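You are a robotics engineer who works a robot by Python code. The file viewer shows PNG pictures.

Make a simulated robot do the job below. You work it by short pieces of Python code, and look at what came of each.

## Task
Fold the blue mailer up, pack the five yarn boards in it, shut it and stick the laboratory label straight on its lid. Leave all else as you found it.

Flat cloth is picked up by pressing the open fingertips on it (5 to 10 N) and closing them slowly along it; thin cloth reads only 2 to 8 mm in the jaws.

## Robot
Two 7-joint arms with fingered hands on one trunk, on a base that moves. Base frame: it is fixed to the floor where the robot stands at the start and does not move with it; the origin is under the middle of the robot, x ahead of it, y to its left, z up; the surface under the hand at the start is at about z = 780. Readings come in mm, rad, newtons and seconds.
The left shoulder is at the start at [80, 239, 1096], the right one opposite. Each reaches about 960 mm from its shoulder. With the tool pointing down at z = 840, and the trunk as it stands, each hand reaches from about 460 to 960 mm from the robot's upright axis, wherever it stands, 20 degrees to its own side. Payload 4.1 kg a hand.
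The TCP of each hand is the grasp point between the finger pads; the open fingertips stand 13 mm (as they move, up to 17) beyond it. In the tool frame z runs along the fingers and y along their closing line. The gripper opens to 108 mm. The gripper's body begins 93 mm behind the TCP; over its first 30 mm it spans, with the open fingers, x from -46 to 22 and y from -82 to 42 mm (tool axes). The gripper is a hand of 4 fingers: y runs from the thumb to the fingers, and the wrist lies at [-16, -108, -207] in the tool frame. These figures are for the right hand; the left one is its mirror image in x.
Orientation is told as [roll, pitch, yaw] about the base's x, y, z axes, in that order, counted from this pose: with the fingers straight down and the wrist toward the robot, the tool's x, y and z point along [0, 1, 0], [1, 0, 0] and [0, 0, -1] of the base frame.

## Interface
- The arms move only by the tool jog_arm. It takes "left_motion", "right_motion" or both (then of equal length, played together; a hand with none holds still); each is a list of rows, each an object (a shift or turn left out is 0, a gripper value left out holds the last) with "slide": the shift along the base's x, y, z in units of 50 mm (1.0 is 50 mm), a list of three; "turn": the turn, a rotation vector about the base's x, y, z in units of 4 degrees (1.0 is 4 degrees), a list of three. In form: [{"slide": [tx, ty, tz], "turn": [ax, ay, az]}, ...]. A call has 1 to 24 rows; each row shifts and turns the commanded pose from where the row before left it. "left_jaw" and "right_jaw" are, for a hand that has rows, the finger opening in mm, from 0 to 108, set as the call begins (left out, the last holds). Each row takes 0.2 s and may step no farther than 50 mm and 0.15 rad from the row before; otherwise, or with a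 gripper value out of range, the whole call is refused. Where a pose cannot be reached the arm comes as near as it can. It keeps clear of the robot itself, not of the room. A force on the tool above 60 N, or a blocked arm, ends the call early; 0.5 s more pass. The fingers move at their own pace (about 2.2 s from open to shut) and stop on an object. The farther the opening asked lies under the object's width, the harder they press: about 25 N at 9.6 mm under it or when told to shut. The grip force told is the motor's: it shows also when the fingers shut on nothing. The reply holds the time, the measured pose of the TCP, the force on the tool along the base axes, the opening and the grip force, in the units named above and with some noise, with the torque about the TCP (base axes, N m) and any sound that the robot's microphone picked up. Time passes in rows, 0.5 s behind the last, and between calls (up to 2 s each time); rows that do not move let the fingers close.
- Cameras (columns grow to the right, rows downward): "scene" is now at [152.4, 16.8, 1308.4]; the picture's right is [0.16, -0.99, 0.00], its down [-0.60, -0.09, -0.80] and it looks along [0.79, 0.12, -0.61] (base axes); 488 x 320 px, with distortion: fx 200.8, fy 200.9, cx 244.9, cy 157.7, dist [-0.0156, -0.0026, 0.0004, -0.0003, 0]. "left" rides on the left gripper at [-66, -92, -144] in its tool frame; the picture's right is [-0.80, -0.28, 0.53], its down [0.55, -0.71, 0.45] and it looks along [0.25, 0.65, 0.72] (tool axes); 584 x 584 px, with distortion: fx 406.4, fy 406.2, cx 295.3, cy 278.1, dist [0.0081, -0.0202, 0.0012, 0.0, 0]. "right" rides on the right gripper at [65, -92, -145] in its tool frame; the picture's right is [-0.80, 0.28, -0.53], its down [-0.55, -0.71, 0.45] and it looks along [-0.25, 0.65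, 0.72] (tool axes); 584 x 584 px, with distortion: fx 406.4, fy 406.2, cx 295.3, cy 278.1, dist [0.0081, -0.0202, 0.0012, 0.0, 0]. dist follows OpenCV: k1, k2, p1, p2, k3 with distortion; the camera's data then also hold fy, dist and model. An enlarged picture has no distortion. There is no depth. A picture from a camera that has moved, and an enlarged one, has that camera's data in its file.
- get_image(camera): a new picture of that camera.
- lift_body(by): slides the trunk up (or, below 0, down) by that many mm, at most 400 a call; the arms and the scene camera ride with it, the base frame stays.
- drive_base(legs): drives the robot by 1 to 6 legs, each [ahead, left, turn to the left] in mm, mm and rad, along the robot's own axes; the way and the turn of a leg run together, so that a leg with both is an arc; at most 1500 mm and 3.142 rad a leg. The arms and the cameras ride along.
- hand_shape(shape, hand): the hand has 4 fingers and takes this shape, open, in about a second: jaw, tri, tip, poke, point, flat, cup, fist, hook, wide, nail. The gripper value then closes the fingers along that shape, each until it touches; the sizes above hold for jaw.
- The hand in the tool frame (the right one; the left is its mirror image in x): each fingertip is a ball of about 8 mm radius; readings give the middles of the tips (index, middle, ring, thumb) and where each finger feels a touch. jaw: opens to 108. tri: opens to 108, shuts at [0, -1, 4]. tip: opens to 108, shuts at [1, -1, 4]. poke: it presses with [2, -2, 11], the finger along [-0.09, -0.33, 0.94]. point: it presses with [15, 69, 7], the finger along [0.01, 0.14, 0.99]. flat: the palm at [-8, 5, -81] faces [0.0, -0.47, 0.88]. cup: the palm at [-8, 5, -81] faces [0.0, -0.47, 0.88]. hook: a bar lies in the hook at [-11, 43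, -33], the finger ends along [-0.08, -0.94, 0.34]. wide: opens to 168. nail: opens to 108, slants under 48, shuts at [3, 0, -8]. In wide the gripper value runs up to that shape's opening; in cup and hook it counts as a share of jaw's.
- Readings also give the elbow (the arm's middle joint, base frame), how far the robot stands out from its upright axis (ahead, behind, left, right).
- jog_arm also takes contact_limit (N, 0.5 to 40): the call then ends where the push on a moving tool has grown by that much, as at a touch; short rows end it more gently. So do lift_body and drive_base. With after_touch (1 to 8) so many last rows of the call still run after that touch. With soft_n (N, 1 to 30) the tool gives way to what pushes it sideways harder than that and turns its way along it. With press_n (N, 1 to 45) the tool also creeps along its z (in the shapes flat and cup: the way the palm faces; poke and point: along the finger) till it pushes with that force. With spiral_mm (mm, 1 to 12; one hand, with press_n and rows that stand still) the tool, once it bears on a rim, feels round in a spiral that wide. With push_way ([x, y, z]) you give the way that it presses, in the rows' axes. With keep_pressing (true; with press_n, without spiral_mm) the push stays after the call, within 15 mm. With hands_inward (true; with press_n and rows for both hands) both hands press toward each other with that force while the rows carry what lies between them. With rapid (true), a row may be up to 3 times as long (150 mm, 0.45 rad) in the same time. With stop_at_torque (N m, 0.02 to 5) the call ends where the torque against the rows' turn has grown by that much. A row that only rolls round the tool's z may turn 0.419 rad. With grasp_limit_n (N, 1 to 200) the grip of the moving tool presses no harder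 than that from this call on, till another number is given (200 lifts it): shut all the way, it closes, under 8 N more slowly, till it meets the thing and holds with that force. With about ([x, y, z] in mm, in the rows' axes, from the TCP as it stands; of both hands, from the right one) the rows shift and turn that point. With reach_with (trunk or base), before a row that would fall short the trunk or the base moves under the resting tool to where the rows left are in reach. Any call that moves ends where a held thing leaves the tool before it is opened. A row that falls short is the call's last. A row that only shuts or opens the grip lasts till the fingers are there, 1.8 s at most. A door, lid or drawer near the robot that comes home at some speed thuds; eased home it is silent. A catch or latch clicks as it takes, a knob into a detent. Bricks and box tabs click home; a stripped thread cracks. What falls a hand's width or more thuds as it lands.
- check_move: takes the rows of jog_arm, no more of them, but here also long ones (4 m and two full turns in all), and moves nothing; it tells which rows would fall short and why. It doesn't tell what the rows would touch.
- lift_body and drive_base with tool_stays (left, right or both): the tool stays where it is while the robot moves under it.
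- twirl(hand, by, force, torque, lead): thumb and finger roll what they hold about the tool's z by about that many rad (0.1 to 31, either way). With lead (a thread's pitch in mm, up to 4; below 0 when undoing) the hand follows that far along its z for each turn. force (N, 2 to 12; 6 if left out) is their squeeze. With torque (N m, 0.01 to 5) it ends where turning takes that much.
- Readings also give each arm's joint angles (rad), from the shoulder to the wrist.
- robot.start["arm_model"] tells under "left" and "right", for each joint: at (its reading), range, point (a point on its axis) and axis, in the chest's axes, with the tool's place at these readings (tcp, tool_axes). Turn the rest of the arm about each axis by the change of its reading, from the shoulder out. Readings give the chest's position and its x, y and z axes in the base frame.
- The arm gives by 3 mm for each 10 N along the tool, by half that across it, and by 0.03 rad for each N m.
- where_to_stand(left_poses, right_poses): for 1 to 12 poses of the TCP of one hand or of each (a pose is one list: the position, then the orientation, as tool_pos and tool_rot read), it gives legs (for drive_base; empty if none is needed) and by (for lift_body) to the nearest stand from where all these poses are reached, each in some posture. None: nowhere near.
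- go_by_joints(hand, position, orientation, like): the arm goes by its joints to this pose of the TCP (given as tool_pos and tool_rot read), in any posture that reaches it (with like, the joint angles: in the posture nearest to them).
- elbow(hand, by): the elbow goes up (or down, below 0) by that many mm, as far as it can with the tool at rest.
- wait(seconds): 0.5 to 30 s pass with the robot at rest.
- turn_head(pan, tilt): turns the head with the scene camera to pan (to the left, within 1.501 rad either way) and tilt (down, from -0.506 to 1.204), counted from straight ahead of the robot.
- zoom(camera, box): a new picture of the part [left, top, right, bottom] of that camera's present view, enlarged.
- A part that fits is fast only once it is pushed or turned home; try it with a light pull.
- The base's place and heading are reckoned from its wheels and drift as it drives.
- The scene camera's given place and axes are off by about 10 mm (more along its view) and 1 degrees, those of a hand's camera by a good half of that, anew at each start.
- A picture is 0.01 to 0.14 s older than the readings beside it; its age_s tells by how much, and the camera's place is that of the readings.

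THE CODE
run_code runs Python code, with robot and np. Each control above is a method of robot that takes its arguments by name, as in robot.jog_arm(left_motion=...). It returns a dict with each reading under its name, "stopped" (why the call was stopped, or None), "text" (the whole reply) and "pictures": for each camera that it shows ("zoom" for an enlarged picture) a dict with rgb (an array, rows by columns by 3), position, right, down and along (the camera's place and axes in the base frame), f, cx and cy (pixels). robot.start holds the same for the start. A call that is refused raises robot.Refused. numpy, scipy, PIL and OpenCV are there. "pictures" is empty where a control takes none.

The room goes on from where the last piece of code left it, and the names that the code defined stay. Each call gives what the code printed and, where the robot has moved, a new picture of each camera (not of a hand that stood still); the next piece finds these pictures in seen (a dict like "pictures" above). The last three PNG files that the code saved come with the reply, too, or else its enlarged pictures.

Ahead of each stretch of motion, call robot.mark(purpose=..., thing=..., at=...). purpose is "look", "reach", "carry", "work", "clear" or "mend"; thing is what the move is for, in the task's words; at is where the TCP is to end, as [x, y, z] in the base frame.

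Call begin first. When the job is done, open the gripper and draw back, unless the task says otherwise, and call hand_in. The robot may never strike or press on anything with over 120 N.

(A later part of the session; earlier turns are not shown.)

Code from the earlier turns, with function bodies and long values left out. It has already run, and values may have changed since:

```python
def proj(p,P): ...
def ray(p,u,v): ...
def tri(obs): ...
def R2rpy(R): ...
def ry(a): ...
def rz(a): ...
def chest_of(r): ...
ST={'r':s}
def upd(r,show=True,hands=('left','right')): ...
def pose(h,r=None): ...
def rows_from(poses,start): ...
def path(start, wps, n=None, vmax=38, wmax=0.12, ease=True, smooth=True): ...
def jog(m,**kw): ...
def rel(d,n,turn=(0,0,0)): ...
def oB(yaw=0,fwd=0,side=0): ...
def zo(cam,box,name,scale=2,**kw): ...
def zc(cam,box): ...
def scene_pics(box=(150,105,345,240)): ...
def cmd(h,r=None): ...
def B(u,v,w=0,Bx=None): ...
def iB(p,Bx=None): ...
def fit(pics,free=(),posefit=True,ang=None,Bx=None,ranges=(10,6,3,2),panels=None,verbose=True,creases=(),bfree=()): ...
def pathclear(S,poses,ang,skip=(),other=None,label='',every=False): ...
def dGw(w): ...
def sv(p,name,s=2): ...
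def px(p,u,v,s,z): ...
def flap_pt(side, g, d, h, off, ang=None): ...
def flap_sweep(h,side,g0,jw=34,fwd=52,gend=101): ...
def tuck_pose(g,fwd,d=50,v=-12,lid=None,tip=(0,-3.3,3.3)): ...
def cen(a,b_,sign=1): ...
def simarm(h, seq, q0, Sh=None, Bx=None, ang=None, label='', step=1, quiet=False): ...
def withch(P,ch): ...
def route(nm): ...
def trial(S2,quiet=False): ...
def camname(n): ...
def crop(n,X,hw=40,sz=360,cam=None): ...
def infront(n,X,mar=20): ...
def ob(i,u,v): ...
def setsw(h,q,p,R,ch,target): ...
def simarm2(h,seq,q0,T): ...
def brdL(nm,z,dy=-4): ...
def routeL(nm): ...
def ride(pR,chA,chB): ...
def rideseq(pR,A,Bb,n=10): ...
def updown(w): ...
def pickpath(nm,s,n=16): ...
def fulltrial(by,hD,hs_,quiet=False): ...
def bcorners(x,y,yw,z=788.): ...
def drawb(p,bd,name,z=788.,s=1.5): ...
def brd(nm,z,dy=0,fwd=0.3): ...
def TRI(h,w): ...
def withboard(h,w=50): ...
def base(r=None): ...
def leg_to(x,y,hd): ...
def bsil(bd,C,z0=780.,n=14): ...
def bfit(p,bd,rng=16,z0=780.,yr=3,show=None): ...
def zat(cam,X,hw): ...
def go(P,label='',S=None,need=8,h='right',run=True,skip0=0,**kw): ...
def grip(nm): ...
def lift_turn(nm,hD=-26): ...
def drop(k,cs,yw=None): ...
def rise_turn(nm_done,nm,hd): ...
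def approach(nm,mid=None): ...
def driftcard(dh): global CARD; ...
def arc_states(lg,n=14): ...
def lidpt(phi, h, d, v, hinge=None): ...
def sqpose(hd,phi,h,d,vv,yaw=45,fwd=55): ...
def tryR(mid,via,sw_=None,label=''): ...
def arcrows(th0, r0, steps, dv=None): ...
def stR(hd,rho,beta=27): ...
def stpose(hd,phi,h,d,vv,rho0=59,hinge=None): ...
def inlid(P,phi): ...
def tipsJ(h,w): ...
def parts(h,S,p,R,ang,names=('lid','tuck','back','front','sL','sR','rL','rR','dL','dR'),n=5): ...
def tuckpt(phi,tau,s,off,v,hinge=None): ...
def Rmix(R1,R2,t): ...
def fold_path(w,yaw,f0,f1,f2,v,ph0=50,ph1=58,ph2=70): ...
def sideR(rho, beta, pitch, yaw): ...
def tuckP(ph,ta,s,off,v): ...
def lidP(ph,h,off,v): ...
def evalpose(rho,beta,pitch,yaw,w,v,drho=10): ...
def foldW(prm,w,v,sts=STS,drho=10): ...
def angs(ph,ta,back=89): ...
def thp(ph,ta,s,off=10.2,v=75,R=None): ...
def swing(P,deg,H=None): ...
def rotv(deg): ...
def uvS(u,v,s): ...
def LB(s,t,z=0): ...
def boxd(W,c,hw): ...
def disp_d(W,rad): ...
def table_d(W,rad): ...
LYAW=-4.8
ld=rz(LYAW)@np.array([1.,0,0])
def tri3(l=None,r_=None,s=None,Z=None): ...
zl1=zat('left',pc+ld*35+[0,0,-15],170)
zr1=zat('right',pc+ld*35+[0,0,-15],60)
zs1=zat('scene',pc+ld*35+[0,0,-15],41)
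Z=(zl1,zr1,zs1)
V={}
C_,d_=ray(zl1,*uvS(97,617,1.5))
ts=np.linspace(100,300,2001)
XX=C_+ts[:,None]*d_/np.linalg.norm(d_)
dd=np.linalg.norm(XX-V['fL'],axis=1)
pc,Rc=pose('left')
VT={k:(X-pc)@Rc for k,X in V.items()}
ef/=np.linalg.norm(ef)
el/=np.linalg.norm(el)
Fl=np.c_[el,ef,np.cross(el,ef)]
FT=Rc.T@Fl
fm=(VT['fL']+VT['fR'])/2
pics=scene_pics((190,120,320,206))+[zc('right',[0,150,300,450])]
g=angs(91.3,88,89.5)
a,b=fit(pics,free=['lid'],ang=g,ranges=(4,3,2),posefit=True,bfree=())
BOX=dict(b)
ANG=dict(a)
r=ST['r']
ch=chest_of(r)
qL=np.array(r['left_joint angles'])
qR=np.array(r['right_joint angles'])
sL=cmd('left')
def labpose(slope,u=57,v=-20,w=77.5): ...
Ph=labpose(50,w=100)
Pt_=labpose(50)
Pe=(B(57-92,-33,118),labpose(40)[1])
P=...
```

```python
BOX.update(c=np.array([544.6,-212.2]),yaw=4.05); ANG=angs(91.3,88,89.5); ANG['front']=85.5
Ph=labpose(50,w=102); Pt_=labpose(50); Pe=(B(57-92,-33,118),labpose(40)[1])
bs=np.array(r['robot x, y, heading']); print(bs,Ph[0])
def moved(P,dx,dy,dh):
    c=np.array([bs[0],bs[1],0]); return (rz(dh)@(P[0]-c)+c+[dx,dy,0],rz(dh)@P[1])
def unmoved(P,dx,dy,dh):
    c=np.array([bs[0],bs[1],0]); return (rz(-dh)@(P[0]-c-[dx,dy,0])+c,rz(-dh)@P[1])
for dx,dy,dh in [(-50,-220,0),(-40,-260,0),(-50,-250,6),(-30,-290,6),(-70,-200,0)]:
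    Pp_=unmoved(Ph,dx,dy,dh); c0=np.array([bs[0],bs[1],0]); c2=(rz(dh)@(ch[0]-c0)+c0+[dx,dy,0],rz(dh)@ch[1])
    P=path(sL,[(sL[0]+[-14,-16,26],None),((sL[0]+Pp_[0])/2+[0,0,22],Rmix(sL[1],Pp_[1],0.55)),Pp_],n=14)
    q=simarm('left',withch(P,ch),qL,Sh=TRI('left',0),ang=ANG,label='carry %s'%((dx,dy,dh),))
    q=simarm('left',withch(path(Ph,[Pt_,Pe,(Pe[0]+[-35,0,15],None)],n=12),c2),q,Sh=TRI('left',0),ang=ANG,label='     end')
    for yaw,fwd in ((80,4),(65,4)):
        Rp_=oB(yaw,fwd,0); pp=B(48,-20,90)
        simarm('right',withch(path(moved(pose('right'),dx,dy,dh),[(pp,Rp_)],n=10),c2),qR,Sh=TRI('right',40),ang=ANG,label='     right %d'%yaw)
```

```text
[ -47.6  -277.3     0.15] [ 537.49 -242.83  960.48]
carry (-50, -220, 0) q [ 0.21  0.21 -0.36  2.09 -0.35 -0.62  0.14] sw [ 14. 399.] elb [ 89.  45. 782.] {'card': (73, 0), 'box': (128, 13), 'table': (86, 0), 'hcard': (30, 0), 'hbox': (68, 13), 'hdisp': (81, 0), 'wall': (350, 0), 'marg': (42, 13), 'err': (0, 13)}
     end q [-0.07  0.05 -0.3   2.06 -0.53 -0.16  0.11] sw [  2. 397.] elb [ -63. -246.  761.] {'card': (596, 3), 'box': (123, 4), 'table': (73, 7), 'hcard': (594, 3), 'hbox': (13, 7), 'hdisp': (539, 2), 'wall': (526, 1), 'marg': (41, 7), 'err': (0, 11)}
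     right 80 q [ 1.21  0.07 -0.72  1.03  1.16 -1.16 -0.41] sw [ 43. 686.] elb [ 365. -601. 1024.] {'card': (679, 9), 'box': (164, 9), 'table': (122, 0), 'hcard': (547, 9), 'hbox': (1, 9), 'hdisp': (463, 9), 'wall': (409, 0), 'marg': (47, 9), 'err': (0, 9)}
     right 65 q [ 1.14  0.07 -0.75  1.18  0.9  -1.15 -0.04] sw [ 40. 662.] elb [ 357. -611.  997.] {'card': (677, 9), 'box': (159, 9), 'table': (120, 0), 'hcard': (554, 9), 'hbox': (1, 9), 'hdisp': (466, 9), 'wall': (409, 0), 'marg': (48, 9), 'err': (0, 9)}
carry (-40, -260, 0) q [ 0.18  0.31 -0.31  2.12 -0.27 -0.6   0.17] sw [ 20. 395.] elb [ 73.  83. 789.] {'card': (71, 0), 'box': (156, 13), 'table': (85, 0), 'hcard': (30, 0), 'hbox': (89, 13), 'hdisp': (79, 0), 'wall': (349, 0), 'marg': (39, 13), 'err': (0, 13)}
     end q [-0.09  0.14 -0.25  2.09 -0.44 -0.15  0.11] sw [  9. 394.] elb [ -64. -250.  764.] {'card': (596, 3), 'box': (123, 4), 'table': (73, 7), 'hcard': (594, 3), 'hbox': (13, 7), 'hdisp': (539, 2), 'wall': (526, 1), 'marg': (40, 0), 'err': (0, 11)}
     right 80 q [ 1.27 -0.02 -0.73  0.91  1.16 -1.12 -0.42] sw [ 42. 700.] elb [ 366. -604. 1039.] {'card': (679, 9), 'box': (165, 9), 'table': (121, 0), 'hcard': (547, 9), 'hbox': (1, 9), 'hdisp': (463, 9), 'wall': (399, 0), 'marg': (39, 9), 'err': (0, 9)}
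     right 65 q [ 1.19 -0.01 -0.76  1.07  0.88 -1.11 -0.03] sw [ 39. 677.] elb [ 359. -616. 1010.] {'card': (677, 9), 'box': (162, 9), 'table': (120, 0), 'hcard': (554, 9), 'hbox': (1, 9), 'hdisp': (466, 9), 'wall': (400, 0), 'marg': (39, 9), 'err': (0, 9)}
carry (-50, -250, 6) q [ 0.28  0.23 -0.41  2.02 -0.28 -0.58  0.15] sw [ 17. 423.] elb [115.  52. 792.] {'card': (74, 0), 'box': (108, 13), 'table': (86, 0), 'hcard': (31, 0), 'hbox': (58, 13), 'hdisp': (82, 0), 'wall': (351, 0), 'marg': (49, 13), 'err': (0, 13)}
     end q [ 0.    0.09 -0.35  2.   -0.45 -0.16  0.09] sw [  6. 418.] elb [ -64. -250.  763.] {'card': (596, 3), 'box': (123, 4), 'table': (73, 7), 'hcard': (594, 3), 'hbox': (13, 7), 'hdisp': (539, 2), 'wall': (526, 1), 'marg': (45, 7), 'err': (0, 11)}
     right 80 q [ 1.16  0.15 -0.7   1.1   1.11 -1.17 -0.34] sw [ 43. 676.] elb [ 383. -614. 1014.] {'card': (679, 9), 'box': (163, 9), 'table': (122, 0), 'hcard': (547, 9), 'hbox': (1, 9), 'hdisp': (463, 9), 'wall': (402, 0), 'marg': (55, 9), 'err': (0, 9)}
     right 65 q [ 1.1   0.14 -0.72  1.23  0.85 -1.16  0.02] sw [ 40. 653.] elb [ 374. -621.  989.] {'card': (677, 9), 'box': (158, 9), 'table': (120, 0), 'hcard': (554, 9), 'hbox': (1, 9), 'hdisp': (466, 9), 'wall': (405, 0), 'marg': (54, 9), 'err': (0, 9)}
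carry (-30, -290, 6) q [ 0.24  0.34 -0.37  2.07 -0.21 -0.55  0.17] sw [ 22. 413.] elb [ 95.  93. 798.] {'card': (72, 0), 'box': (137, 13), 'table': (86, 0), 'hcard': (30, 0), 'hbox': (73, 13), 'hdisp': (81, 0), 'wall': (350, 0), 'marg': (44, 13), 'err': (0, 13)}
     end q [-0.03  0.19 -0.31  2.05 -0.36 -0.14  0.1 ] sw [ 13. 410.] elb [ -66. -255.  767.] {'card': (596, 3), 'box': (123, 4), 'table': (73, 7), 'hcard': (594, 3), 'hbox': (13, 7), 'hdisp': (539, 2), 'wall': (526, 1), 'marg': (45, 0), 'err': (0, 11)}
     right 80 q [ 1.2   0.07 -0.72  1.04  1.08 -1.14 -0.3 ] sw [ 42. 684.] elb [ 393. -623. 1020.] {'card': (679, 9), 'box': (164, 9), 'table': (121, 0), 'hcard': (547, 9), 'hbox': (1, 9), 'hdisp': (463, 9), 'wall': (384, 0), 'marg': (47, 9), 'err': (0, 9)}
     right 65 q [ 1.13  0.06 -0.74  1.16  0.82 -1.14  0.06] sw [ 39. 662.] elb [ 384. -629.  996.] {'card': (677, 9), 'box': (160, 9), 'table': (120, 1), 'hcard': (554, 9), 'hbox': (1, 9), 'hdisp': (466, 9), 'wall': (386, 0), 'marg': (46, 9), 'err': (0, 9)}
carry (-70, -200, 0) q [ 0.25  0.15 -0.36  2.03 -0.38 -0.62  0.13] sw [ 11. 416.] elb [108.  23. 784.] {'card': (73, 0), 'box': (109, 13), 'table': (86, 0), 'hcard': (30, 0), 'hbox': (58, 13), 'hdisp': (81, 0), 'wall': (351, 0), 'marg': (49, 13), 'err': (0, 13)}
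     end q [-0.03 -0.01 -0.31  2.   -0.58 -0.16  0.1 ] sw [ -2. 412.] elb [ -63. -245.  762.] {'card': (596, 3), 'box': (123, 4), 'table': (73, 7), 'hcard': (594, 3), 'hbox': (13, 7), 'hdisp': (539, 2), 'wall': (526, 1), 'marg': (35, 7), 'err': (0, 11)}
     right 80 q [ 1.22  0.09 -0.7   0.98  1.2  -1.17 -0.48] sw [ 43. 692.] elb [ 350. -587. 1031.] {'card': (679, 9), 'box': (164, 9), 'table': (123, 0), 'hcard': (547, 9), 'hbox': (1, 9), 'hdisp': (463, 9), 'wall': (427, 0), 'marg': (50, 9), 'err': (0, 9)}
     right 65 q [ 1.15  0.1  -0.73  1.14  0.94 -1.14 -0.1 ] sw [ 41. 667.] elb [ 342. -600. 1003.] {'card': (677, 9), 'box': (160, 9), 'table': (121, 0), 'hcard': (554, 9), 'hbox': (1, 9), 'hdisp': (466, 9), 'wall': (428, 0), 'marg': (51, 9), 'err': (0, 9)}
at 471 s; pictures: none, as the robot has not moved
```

```python
dx,dy,dh=-50,-250,6
Ph=labpose(50,w=114); Pp_=unmoved(Ph,dx,dy,dh); print(Pp_[0])
sL=cmd('left')
P=path(sL,[(sL[0]+[-8,-14,26],None),((sL[0]+Pp_[0])/2+[0,0,26],Rmix(sL[1],Pp_[1],0.55)),Pp_],n=16)
print([round(float(min((p+R@VT[k])[2] for k in VT))) for p,R in P])
pathclear(TRI('left',0),P,ANG,label='L',other=(TRI('right',8),[pose('right')]))
robot.mark(purpose='carry',thing='laboratory label',at=[float(x) for x in Ph[0]])
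r=go(P,'carry',S=TRI('left',0),h='left')
print(r['left_fingertips']); pc=pose('left')[0]
zl1=zat('left',pc+ld*35+[0,0,-25],170); zr1=zat('right',pc+ld*35+[0,0,-25],150); zs1=zat('scene',pc+ld*35+[0,0,-25],45)
sv(zl1,'z1.png',1.5); sv(zr1,'z2.png',1.5); sv(zs1,'z3.png',2)
```

```text
[613.75 -60.77 972.48]
[872, 884, 889, 893, 896, 899, 901, 902, 902, 903, 903, 902, 901, 899, 897, 896]
L [(0, 29.6, 'palm', 'card'), (1, 44.4, 'palm', 'card'), (2, 65.6, 'palm', 'card'), (3, 91.7, 'palm', 'card'), (4, 120.6, 'palm', 'card'), (5, 150.7, 'palm', 'card'), (6, 159.9, 'cam', 'table'), (7, 159.0, 'cam', 'table'), (8, 147.3, 'cam', 'sL'), (9, 129.4, 'cam', 'sL'), (10, 112.5, 'cam', 'rL'), (11, 96.9, 'cam', 'rL'), (12, 83.7, 'cam', 'rL'), (13, 74.5, 'cam', 'rL'), (14, 70.6, 'cam', 'front'), (15, 69.6, 'cam', 'front')]
carry q [ 0.3   0.24 -0.41  2.04 -0.27 -0.61  0.16] sw [ 18. 418.] elb [123.  58. 796.] {'card': (70, 0), 'box': (117, 15), 'table': (86, 0), 'hcard': (30, 0), 'hbox': (70, 15), 'hdisp': (80, 0), 'wall': (347, 0), 'marg': (47, 15), 'err': (0, 15)}
t 475.6 stopped: None
  left pos [611.0, -60.7, 972.9] rpy [ 39.6 -52.  -40. ] F [0.0, 0.7, 0.2] T [0.02, 0.01, -0.01] w 0.3 g 2.7
  > left_touch: [[-6.5, 1.0, 4.0], [6.7, -1.6, 1.8], -, [-1.9, 1.0, 3.1]]
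  > left joints allow a turn about the tool's z of: [5.236, -0.349]
  q [0.295, 0.246, -0.414, 2.056, -0.274, -0.62, 0.15] [ 18. 413.] elbow [120.7, 58.9, 795.4]
[[-9.6, 7.2, 4.9], [9.6, 4.6, 4.0], [27.0, -7.1, -65.8], [-2.0, -4.2, 2.9]]
at 476 s; pictures: scene, left, z1.png, z2.png, z3.png
```

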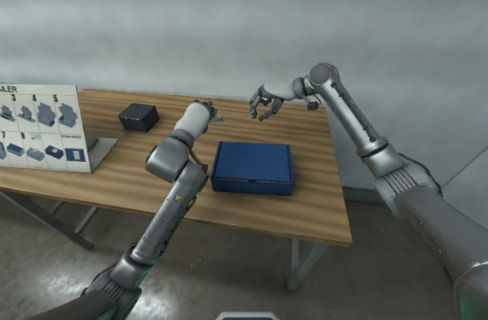

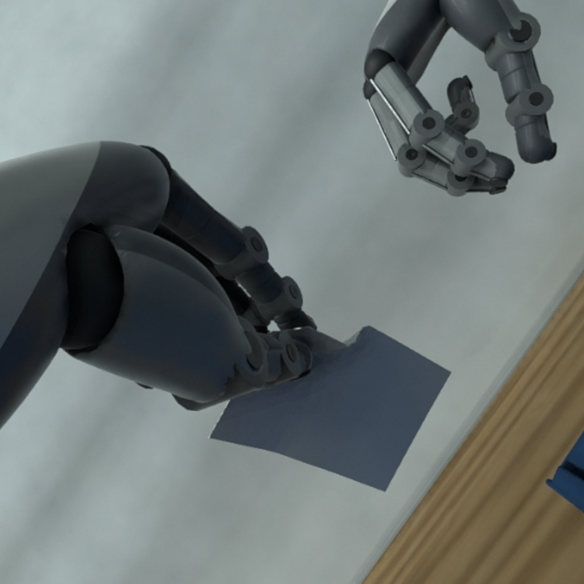

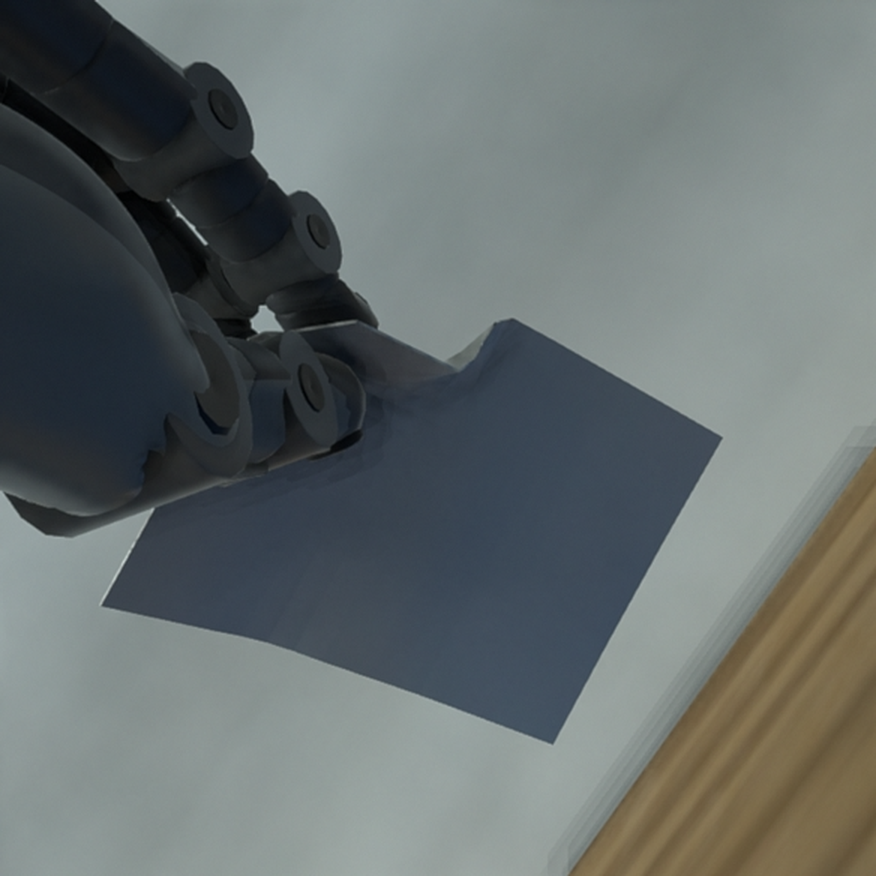

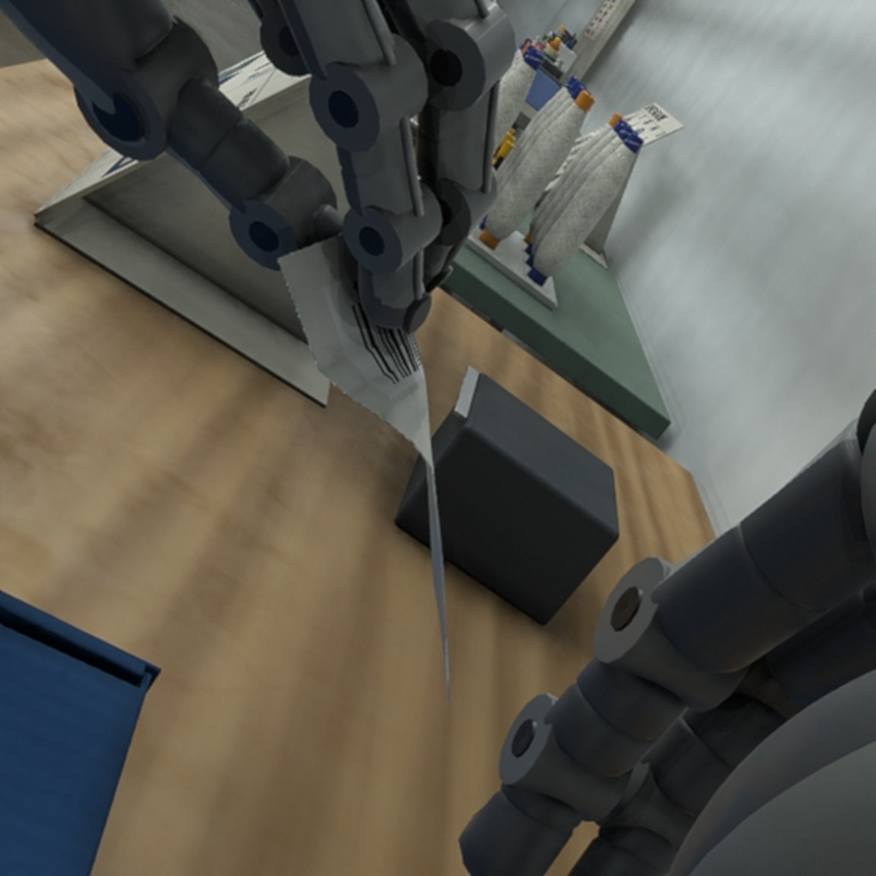

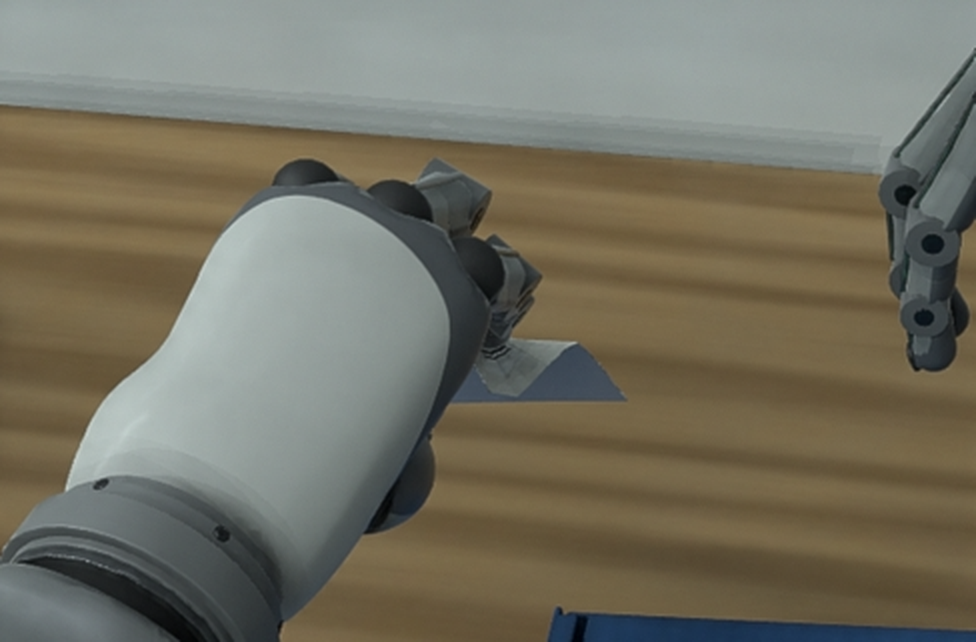

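```python
b0=base(); leg=leg_to(b0[0]+dx,b0[1]+dy,b0[2]+dh); print(leg)
robot.mark(purpose='carry',thing='laboratory label',at=[float(x) for x in Ph[0]])
r=upd(robot.drive_base(legs=[leg])); print(base(),r['left_fingertips'])
pc=pose('left')[0]
zl1=zc('left',[180,240,583,583]); zr1=zc('right',[0,0,400,400]); zs1=zat('scene',B(0,0,90),70)
sv(zl1,'z1.png',1.5); sv(zr1,'z2.png',1.5); sv(zs1,'z3.png',2)
```

```text
[-98.56519020583609, -235.25376991801147, 0.10471975511965978]
t 478.1 stopped: None
  left pos [536.7, -249.6, 972.6] rpy [ 39.6 -52.  -34.8] F [0.2, 0.8, -0.2] T [0.02, -0.02, 0.03] w 0.3 g 3.1
  right pos [616.4, -395.8, 939.6] rpy [  0.1 -25.1  88.5] F [1.2, 0.1, 0.7] T [-0.01, 0.02, 0.0] w 7.6 g 0.1
  > left_touch: [[-5.9, 0.1, 4.1], [7.6, -1.4, 1.7], -, [-1.4, 1.8, 3.6]]
[-101.6  -533.4    13.46] [[-9.6, 7.2, 4.9], [9.6, 4.6, 4.0], [27.0, -7.1, -65.8], [-2.0, -4.2, 2.9]]
at 478 s; pictures: scene, right, left, z1.png, z2.png, z3.png
```

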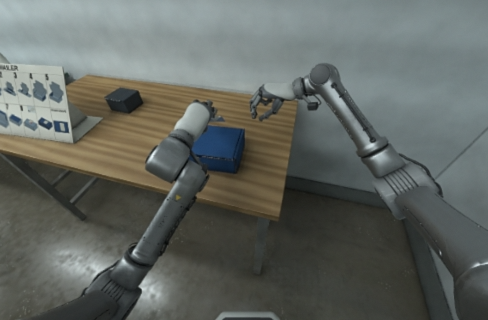

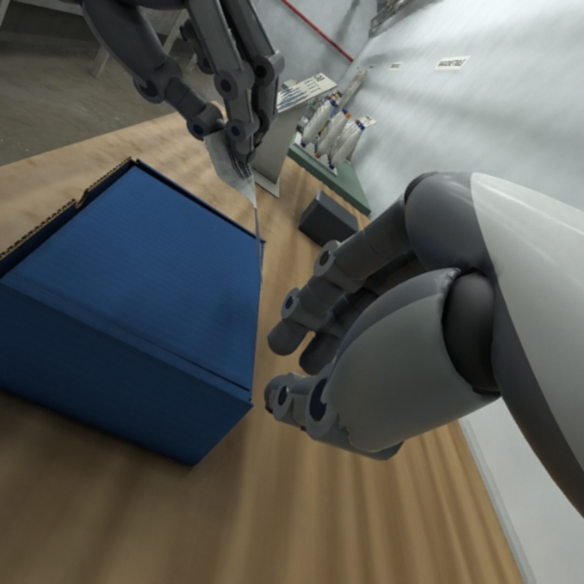

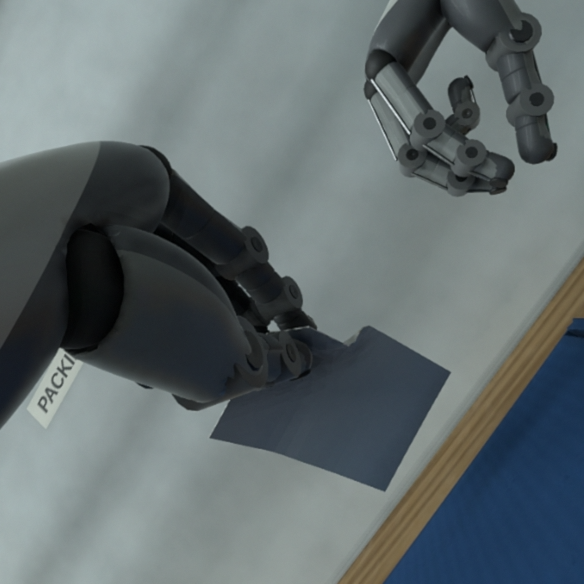

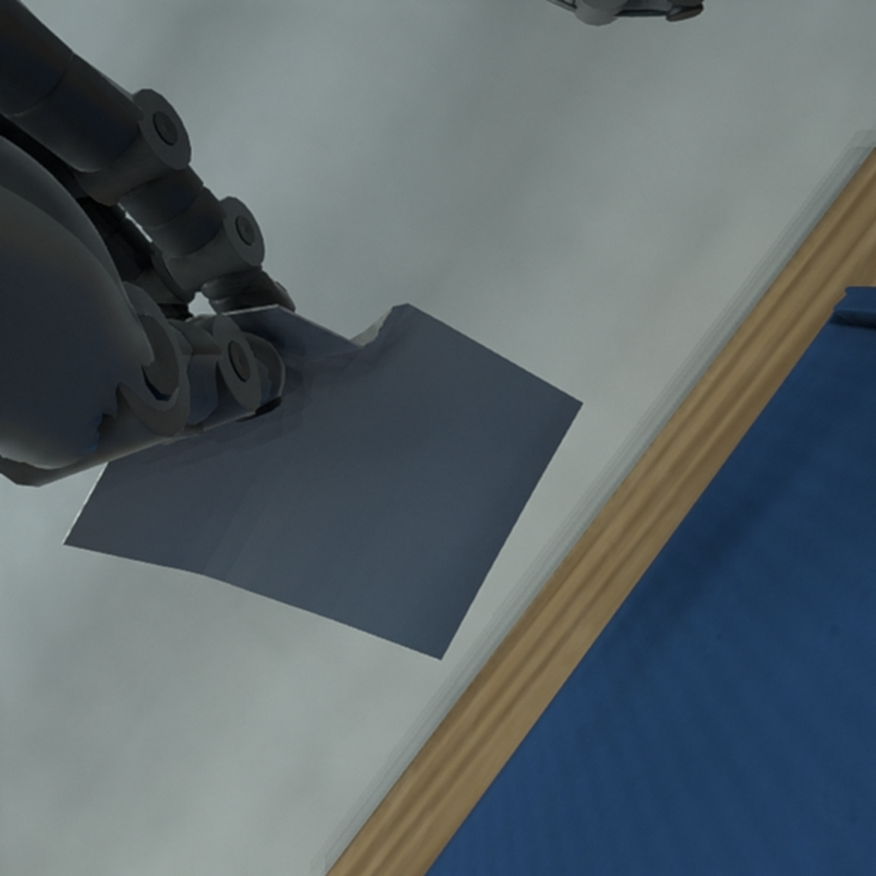

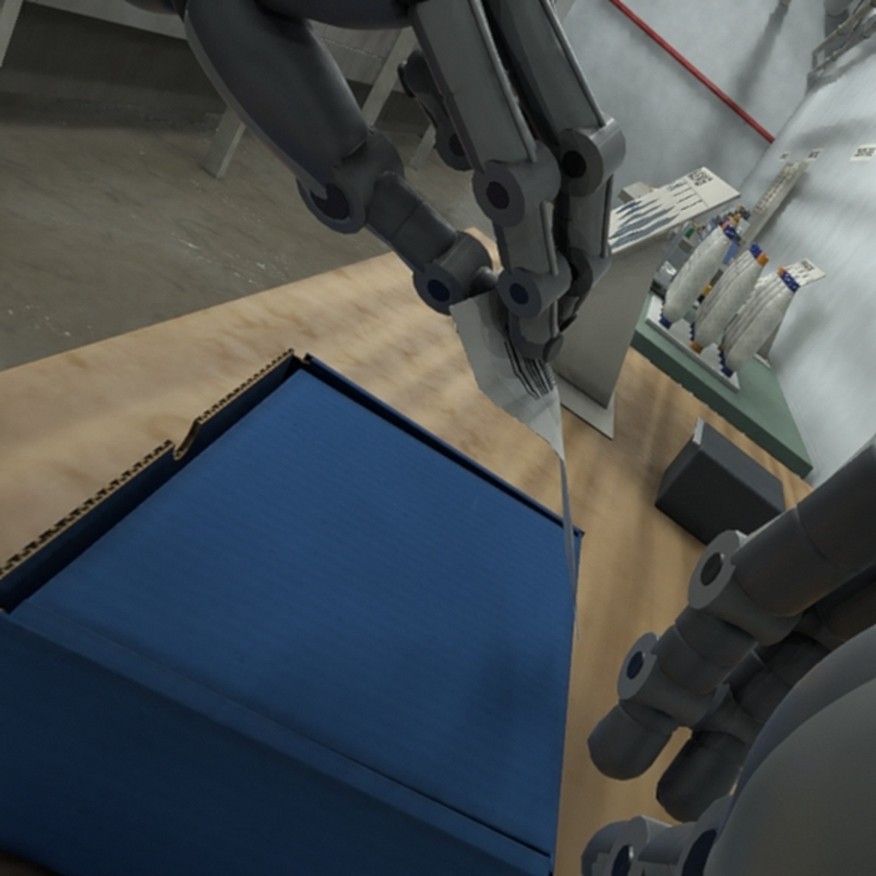

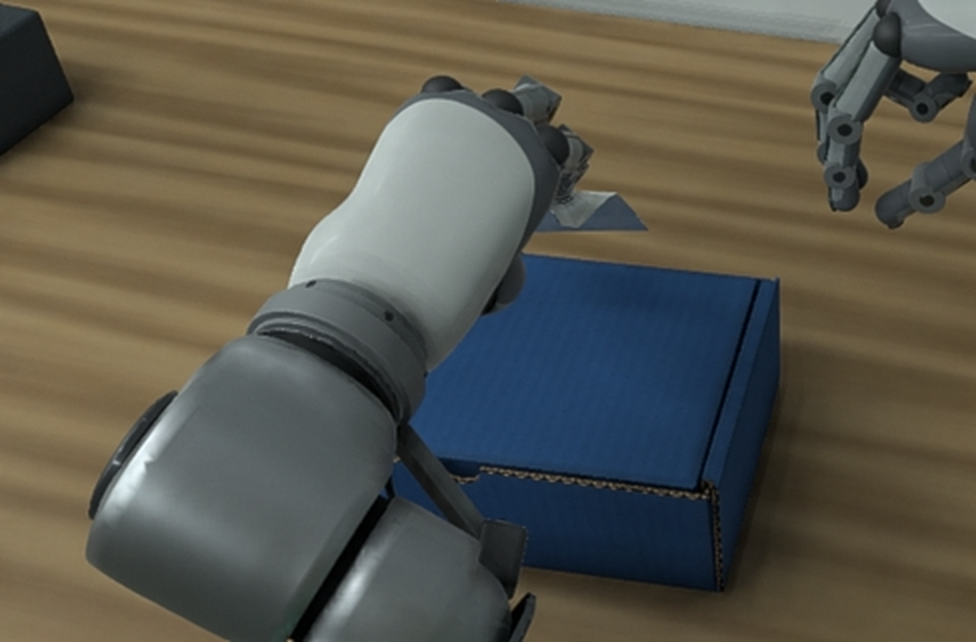

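```python
zr2=zc('right',[200,180,330,310]); sv(zr2,'z1.png',1.5)
zs2=zc('scene',[200,105,262,178]); sv(zs2,'z2.png',2)
zr3=zc('right',[150,330,300,480]); sv(zr3,'z3.png',1.5)
for nm,p_,uv,s in [('BL',zr1,(585,533),1.5),('FL',zr1,(308,354),1.5),('BR',zs1,(779,280),2),('FR',zs1,(718,484),2)]:
    X=px(p_,*uv,s,859.8); print(nm,X.round(1),iB(X).round(1))
```

```text
BL [621.2 -92.4 859.8] [ 84.8 114.1  77.5]
FL [ 458.5 -103.8  859.8] [-78.2 114.2  77.5]
BR [ 634.1 -341.3  859.8] [  80.1 -135.1   77.5]
FR [ 474.7 -351.   859.8] [ -79.6 -133.5   77.5]
at 478 s; pictures: z1.png, z2.png, z3.png
```

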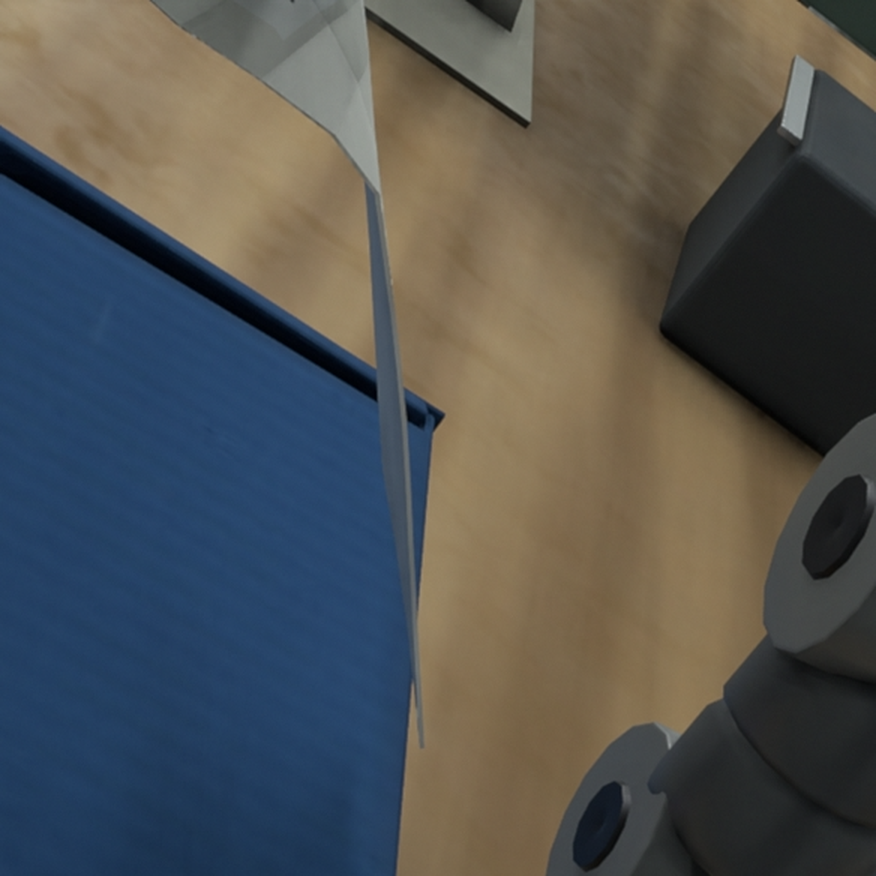

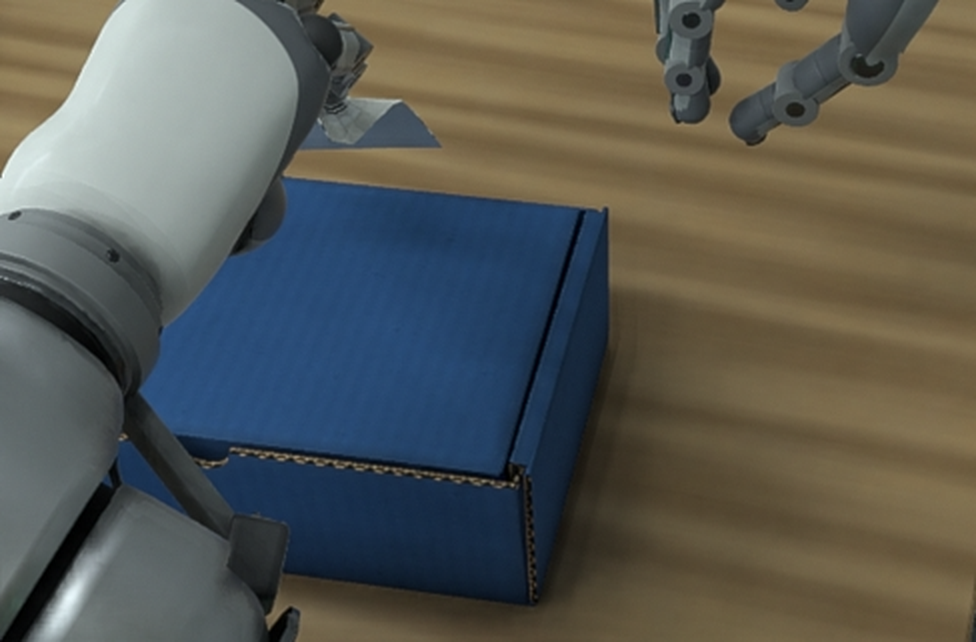

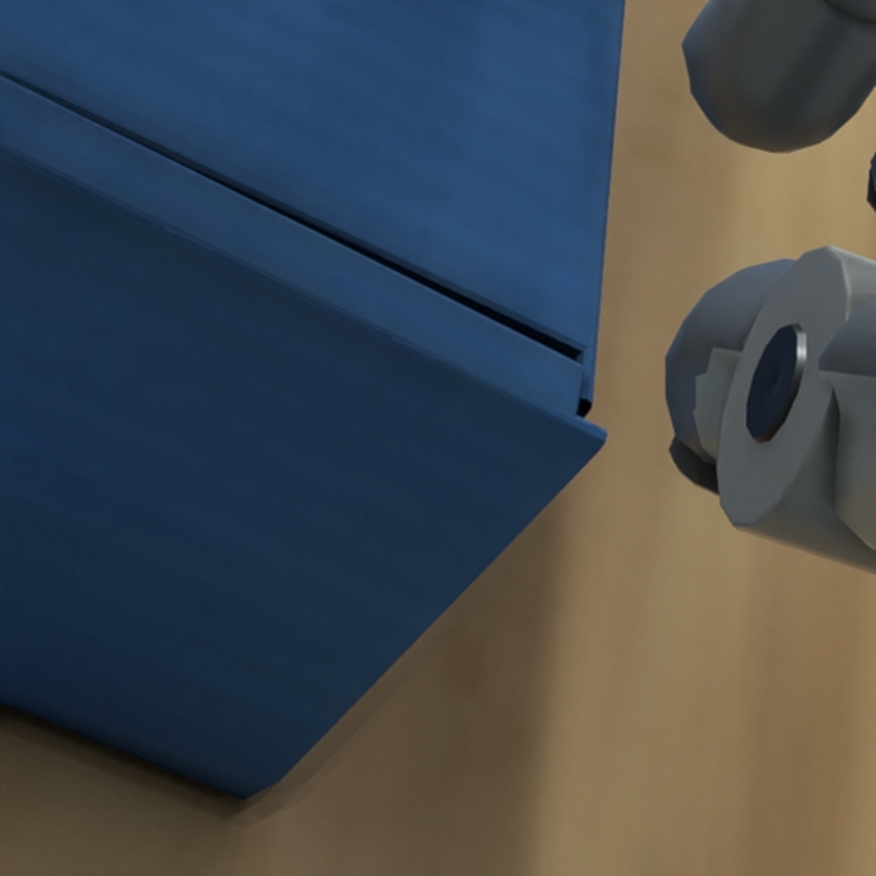

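```python
def T2(*o): return tri([(p_,*uvS(u,v,s)) for p_,u,v,s in o])
BR_,e=T2((zs2,608,208,2),(zr3,607,433,1.5)); print('BR',BR_.round(1),np.round(e,1))
for z in (BR_[2],859.3):
    BLr=px(zr2,446,414,1.5,z); BRr=px(zr3,607,433,1.5,z); FLr=px(zr1,308,354,1.5,z); Er=px(zr3,0,152,1.5,z)
    FRs=px(zs2,526,467,2,z); BRs=px(zs2,608,208,2,z)
    print(round(z,1),'BL',BLr.round(1),'BR',BRr.round(1),'w',np.linalg.norm(BLr-BRr).round(1),'yaw back',np.degrees(np.arctan2(BRr[0]-BLr[0],BLr[1]-BRr[1])).round(2),'yaw left',np.degrees(np.arctan2(*(BLr-FLr)[1::-1])).round(2),'yaw right(scene)',np.degrees(np.arctan2(*(BRs-FRs)[1::-1])).round(2),FRs.round(1),BRs.round(1))
    l1=px(zs2,283,177,2,z); l2=px(zs2,586,210,2,z); print('   scene back edge yaw',np.degrees(np.arctan2(l2[0]-l1[0],l1[1]-l2[1])).round(2))
V={}
for k,o in [('fR',((zl1,582,403,1.5),(zr2,423,747,1.5),(zs2,441,147,2))),('fL',((zl1,441,659,1.5),(zr2,386,482,1.5))),('v2',((zl1,402,304,1.5),(zr2,378,193,1.5),(zs2,402,101,2))),('nR',((zl1,279,305,1.5),(zr1,451,307,1.5)))]:
    X,e=T2(*o); V[k]=X; print(k,X.round(1),np.round(e,1))
ef=V['fL']-V['fR']; print(np.linalg.norm(ef),'yaw',np.degrees(np.arctan2(-ef[0],ef[1])),'roll',np.degrees(np.arcsin(ef[2]/np.linalg.norm(ef))))
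print('scene check far edge',proj(zs2,np.array([V['fR'],V['fR']+ef*0.8]))*2)
```

```text
BR [ 638.1 -340.2  858.5] [0.5 0.5]
858.5 BL [622.2 -88.2 858.5] BR [ 638.5 -339.6  858.5] w 252.0 yaw back 3.7 yaw left 4.31 yaw right(scene) 2.88 [ 476.4 -348.6  858.5] [ 637.4 -340.5  858.5]
   scene back edge yaw 3.26
859.3 BL [621.9 -90.3 859.3] BR [ 638.  -340.6  859.3] w 250.8 yaw back 3.7 yaw left 4.31 yaw right(scene) 2.88 [ 475.6 -348.9  859.3] [ 636.4 -340.8  859.3]
   scene back edge yaw 3.26
fR [ 609.9 -276.6  900.3] [1.2 1.1 0.9]
fL [ 601.6 -203.5  892.7] [1.4 1.4]
v2 [ 570.6 -276.6  949.2] [1.6 1.2 0.7]
nR [ 519.2 -269.9  965.1] [0.5 0.5]
73.97313968620676 yaw 6.488302677060317 roll -5.868602371659672
scene check far edge [[442.44 145.21]
 [307.06 147.43]]
at 478 s; pictures: none, as the robot has not moved
```

```python
BOX.update(c=np.array([547.5,-219.8]),yaw=3.6,z=781.8)
def linedir(obs):
    N=[]
    for p_,a_,b_,s in obs:
        d1=ray(p_,*uvS(*a_,s))[1]; d2=ray(p_,*uvS(*b_,s))[1]; n_=np.cross(d1,d2); N.append(n_/np.linalg.norm(n_))
    N=np.array(N); d=np.linalg.svd(N)[2][-1]; d*=np.sign(d[1]) if abs(d[1])>abs(d[0]) else np.sign(d[0]); return d,np.degrees(N@d)
ef,res=linedir([(zl1,(582,403),(441,659),1.5),(zr2,(423,747),(386,482),1.5),(zs2,(441,147),(300,149.5),2)])
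print('yaw',np.degrees(np.arctan2(-ef[0],ef[1])),'roll',np.degrees(np.arcsin(ef[2])),res)
el=V['fR']-V['v2']; print('square',el@ef/np.linalg.norm(el)); el-=ef*(el@ef); el/=np.linalg.norm(el); print('slope',np.degrees(np.arcsin(-el[2])))
pc,Rc=pose('left'); Fl=np.c_[el,ef,np.cross(el,ef)]; FT=Rc.T@Fl; fm=((V['fL']+V['fR'])/2-pc)@Rc; print((-fm@FT).round(1))
VT={k:(X-pc)@Rc for k,X in V.items()}
r=ST['r']; ch=chest_of(r); qL=np.array(r['left_joint angles']); qR=np.array(r['right_joint angles']); sL=cmd('left'); sR=cmd('right')
P1_=labpose(41,w=77+8); print(iB(P1_[0]),np.degrees(R2rpy(P1_[1])))
n=9; PL=path(sL,[P1_],n=n)
RP=oB(80,4,0); PR=path(sR,[(B(60,-62,138),RP)],n=n)
pathclear(TRI('left',0),PL,ANG,label='L',other=(TRI('right',36),PR)); pathclear(TRI('right',36),PR,ANG,label='R')
simarm('left',withch(PL,ch),qL,Sh=TRI('left',0),ang=ANG); simarm('right',withch(PR,ch),qR,Sh=TRI('right',36),ang=ANG)
m={'left_motion':rows_from(PL,sL),'right_motion':rows_from(PR,sR)}
print(robot.check_move(**m)['text'][:22])
```

```text
yaw 7.199847846527279 roll -5.594217300939527 [ 0.04  0.07 -0.1 ]
square -0.0024028890210801854
slope 51.269418503546056
[-102.6   -8.2   -7.6]
[-25.44 -28.21 146.55] [ 59.24 -54.68 -53.68]
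L [(0, 87.7, 'thumb', 'lid'), (1, 81.4, 'thumb', 'lid'), (2, 75.2, 'thumb', 'lid'), (3, 67.9, 'index', 'otherhand'), (4, 62.6, 'index', 'otherhand'), (5, 56.7, 'thumb', 'lid'), (6, 50.6, 'thumb', 'front'), (7, 45.0, 'thumb', 'front'), (8, 42.2, 'thumb', 'front')]
R [(0, 80.9, 'index', 'rR'), (1, 74.9, 'index', 'rR'), (2, 66.3, 'thumb', 'rR'), (3, 58.3, 'thumb', 'rR'), (4, 53.0, 'thumb', 'rR'), (5, 50.8, 'thumb', 'rR'), (6, 50.1, 'thumb', 'lid'), (7, 49.0, 'thumb', 'lid'), (8, 48.5, 'thumb', 'lid')]
 q [ 0.15  0.19 -0.36  1.91 -0.39 -0.16  0.06] sw [ 13. 449.] elb [ -15. -205.  776.] {'card': (585, 8), 'box': (126, 8), 'table': (92, 8), 'hcard': (589, 8), 'hbox': (42, 8), 'hdisp': (550, 8), 'wall': (528, 0), 'marg': (48, 0), 'err': (0, 8)}
 q [ 1.18  0.25 -0.66  1.2   1.17 -1.26 -0.33] sw [ 44. 664.] elb [ 396. -652. 1031.] {'card': (731, 8), 'box': (217, 8), 'table': (124, 0), 'hcard': (596, 8), 'hbox': (48, 8), 'hdisp': (516, 8), 'wall': (403, 0), 'marg': (65, 8), 'err': (0, 8)}
every row is in reach
at 478 s; pictures: scene
```

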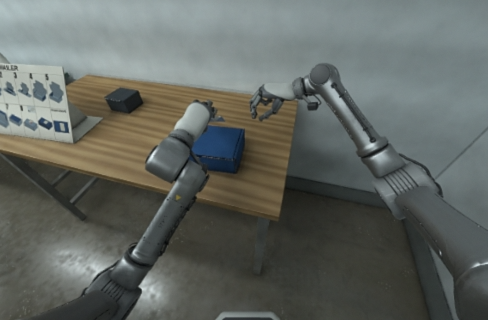

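```python
robot.mark(purpose='carry',thing='laboratory label',at=[float(x) for x in labpose(41)[0]])
r=jog(m,right_jaw=36); print(r['left_fingertips'])
zl1=zc('left',[280,270,583,573]); zr1=zat('right',B(45,-20,95),130); zs1=zat('scene',B(30,-40,90),41)
sv(zl1,'z1.png',1.5); sv(zr1,'z2.png',1.5); sv(zs1,'z3.png',2)
pc,Rc=pose('left')
for k in ('fR','fL'): X=pc+Rc@VT[k]; print(k,iB(X).round(1),(proj(zl1,X)*1.5).round(),(proj(zr1,X)*1.5).round(),(proj(zs1,X)*2).round())
```

```text
t 480.4 stopped: None
  left pos [523.7, -250.3, 927.5] rpy [ 58.7 -54.8 -53.2] F [0.4, 0.1, -1.2] T [-0.01, 0.01, 0.03] w 0.3 g 2.6
  right pos [610.6, -276.7, 919.3] rpy [ 0.2 -3.7 83.7] F [-0.4, -0.1, -0.2] T [0.01, 0.0, 0.01] w 34.3 g 0.0
  > left_touch: [[-6.6, 1.2, 4.5], [6.9, -0.6, 1.8], -, [-2.2, 0.9, 3.3]]
  > left joints allow a turn about the tool's z of: [4.712, -0.349]
  > right joints allow a turn about the tool's z of: [2.443, -0.524]
[[-9.6, 7.2, 4.9], [9.6, 4.6, 4.0], [27.0, -7.1, -65.8], [-2.0, -4.2, 2.9]]
fR [ 56.2 -57.9  84.1] [[488. 291.]] [[425. 693.]] [[568. 301.]]
fL [57.  16.1 83.6] [[304. 628.]] [[504. 335.]] [[347. 277.]]
at 480 s; pictures: scene, right, left, z1.png, z2.png, z3.png
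```

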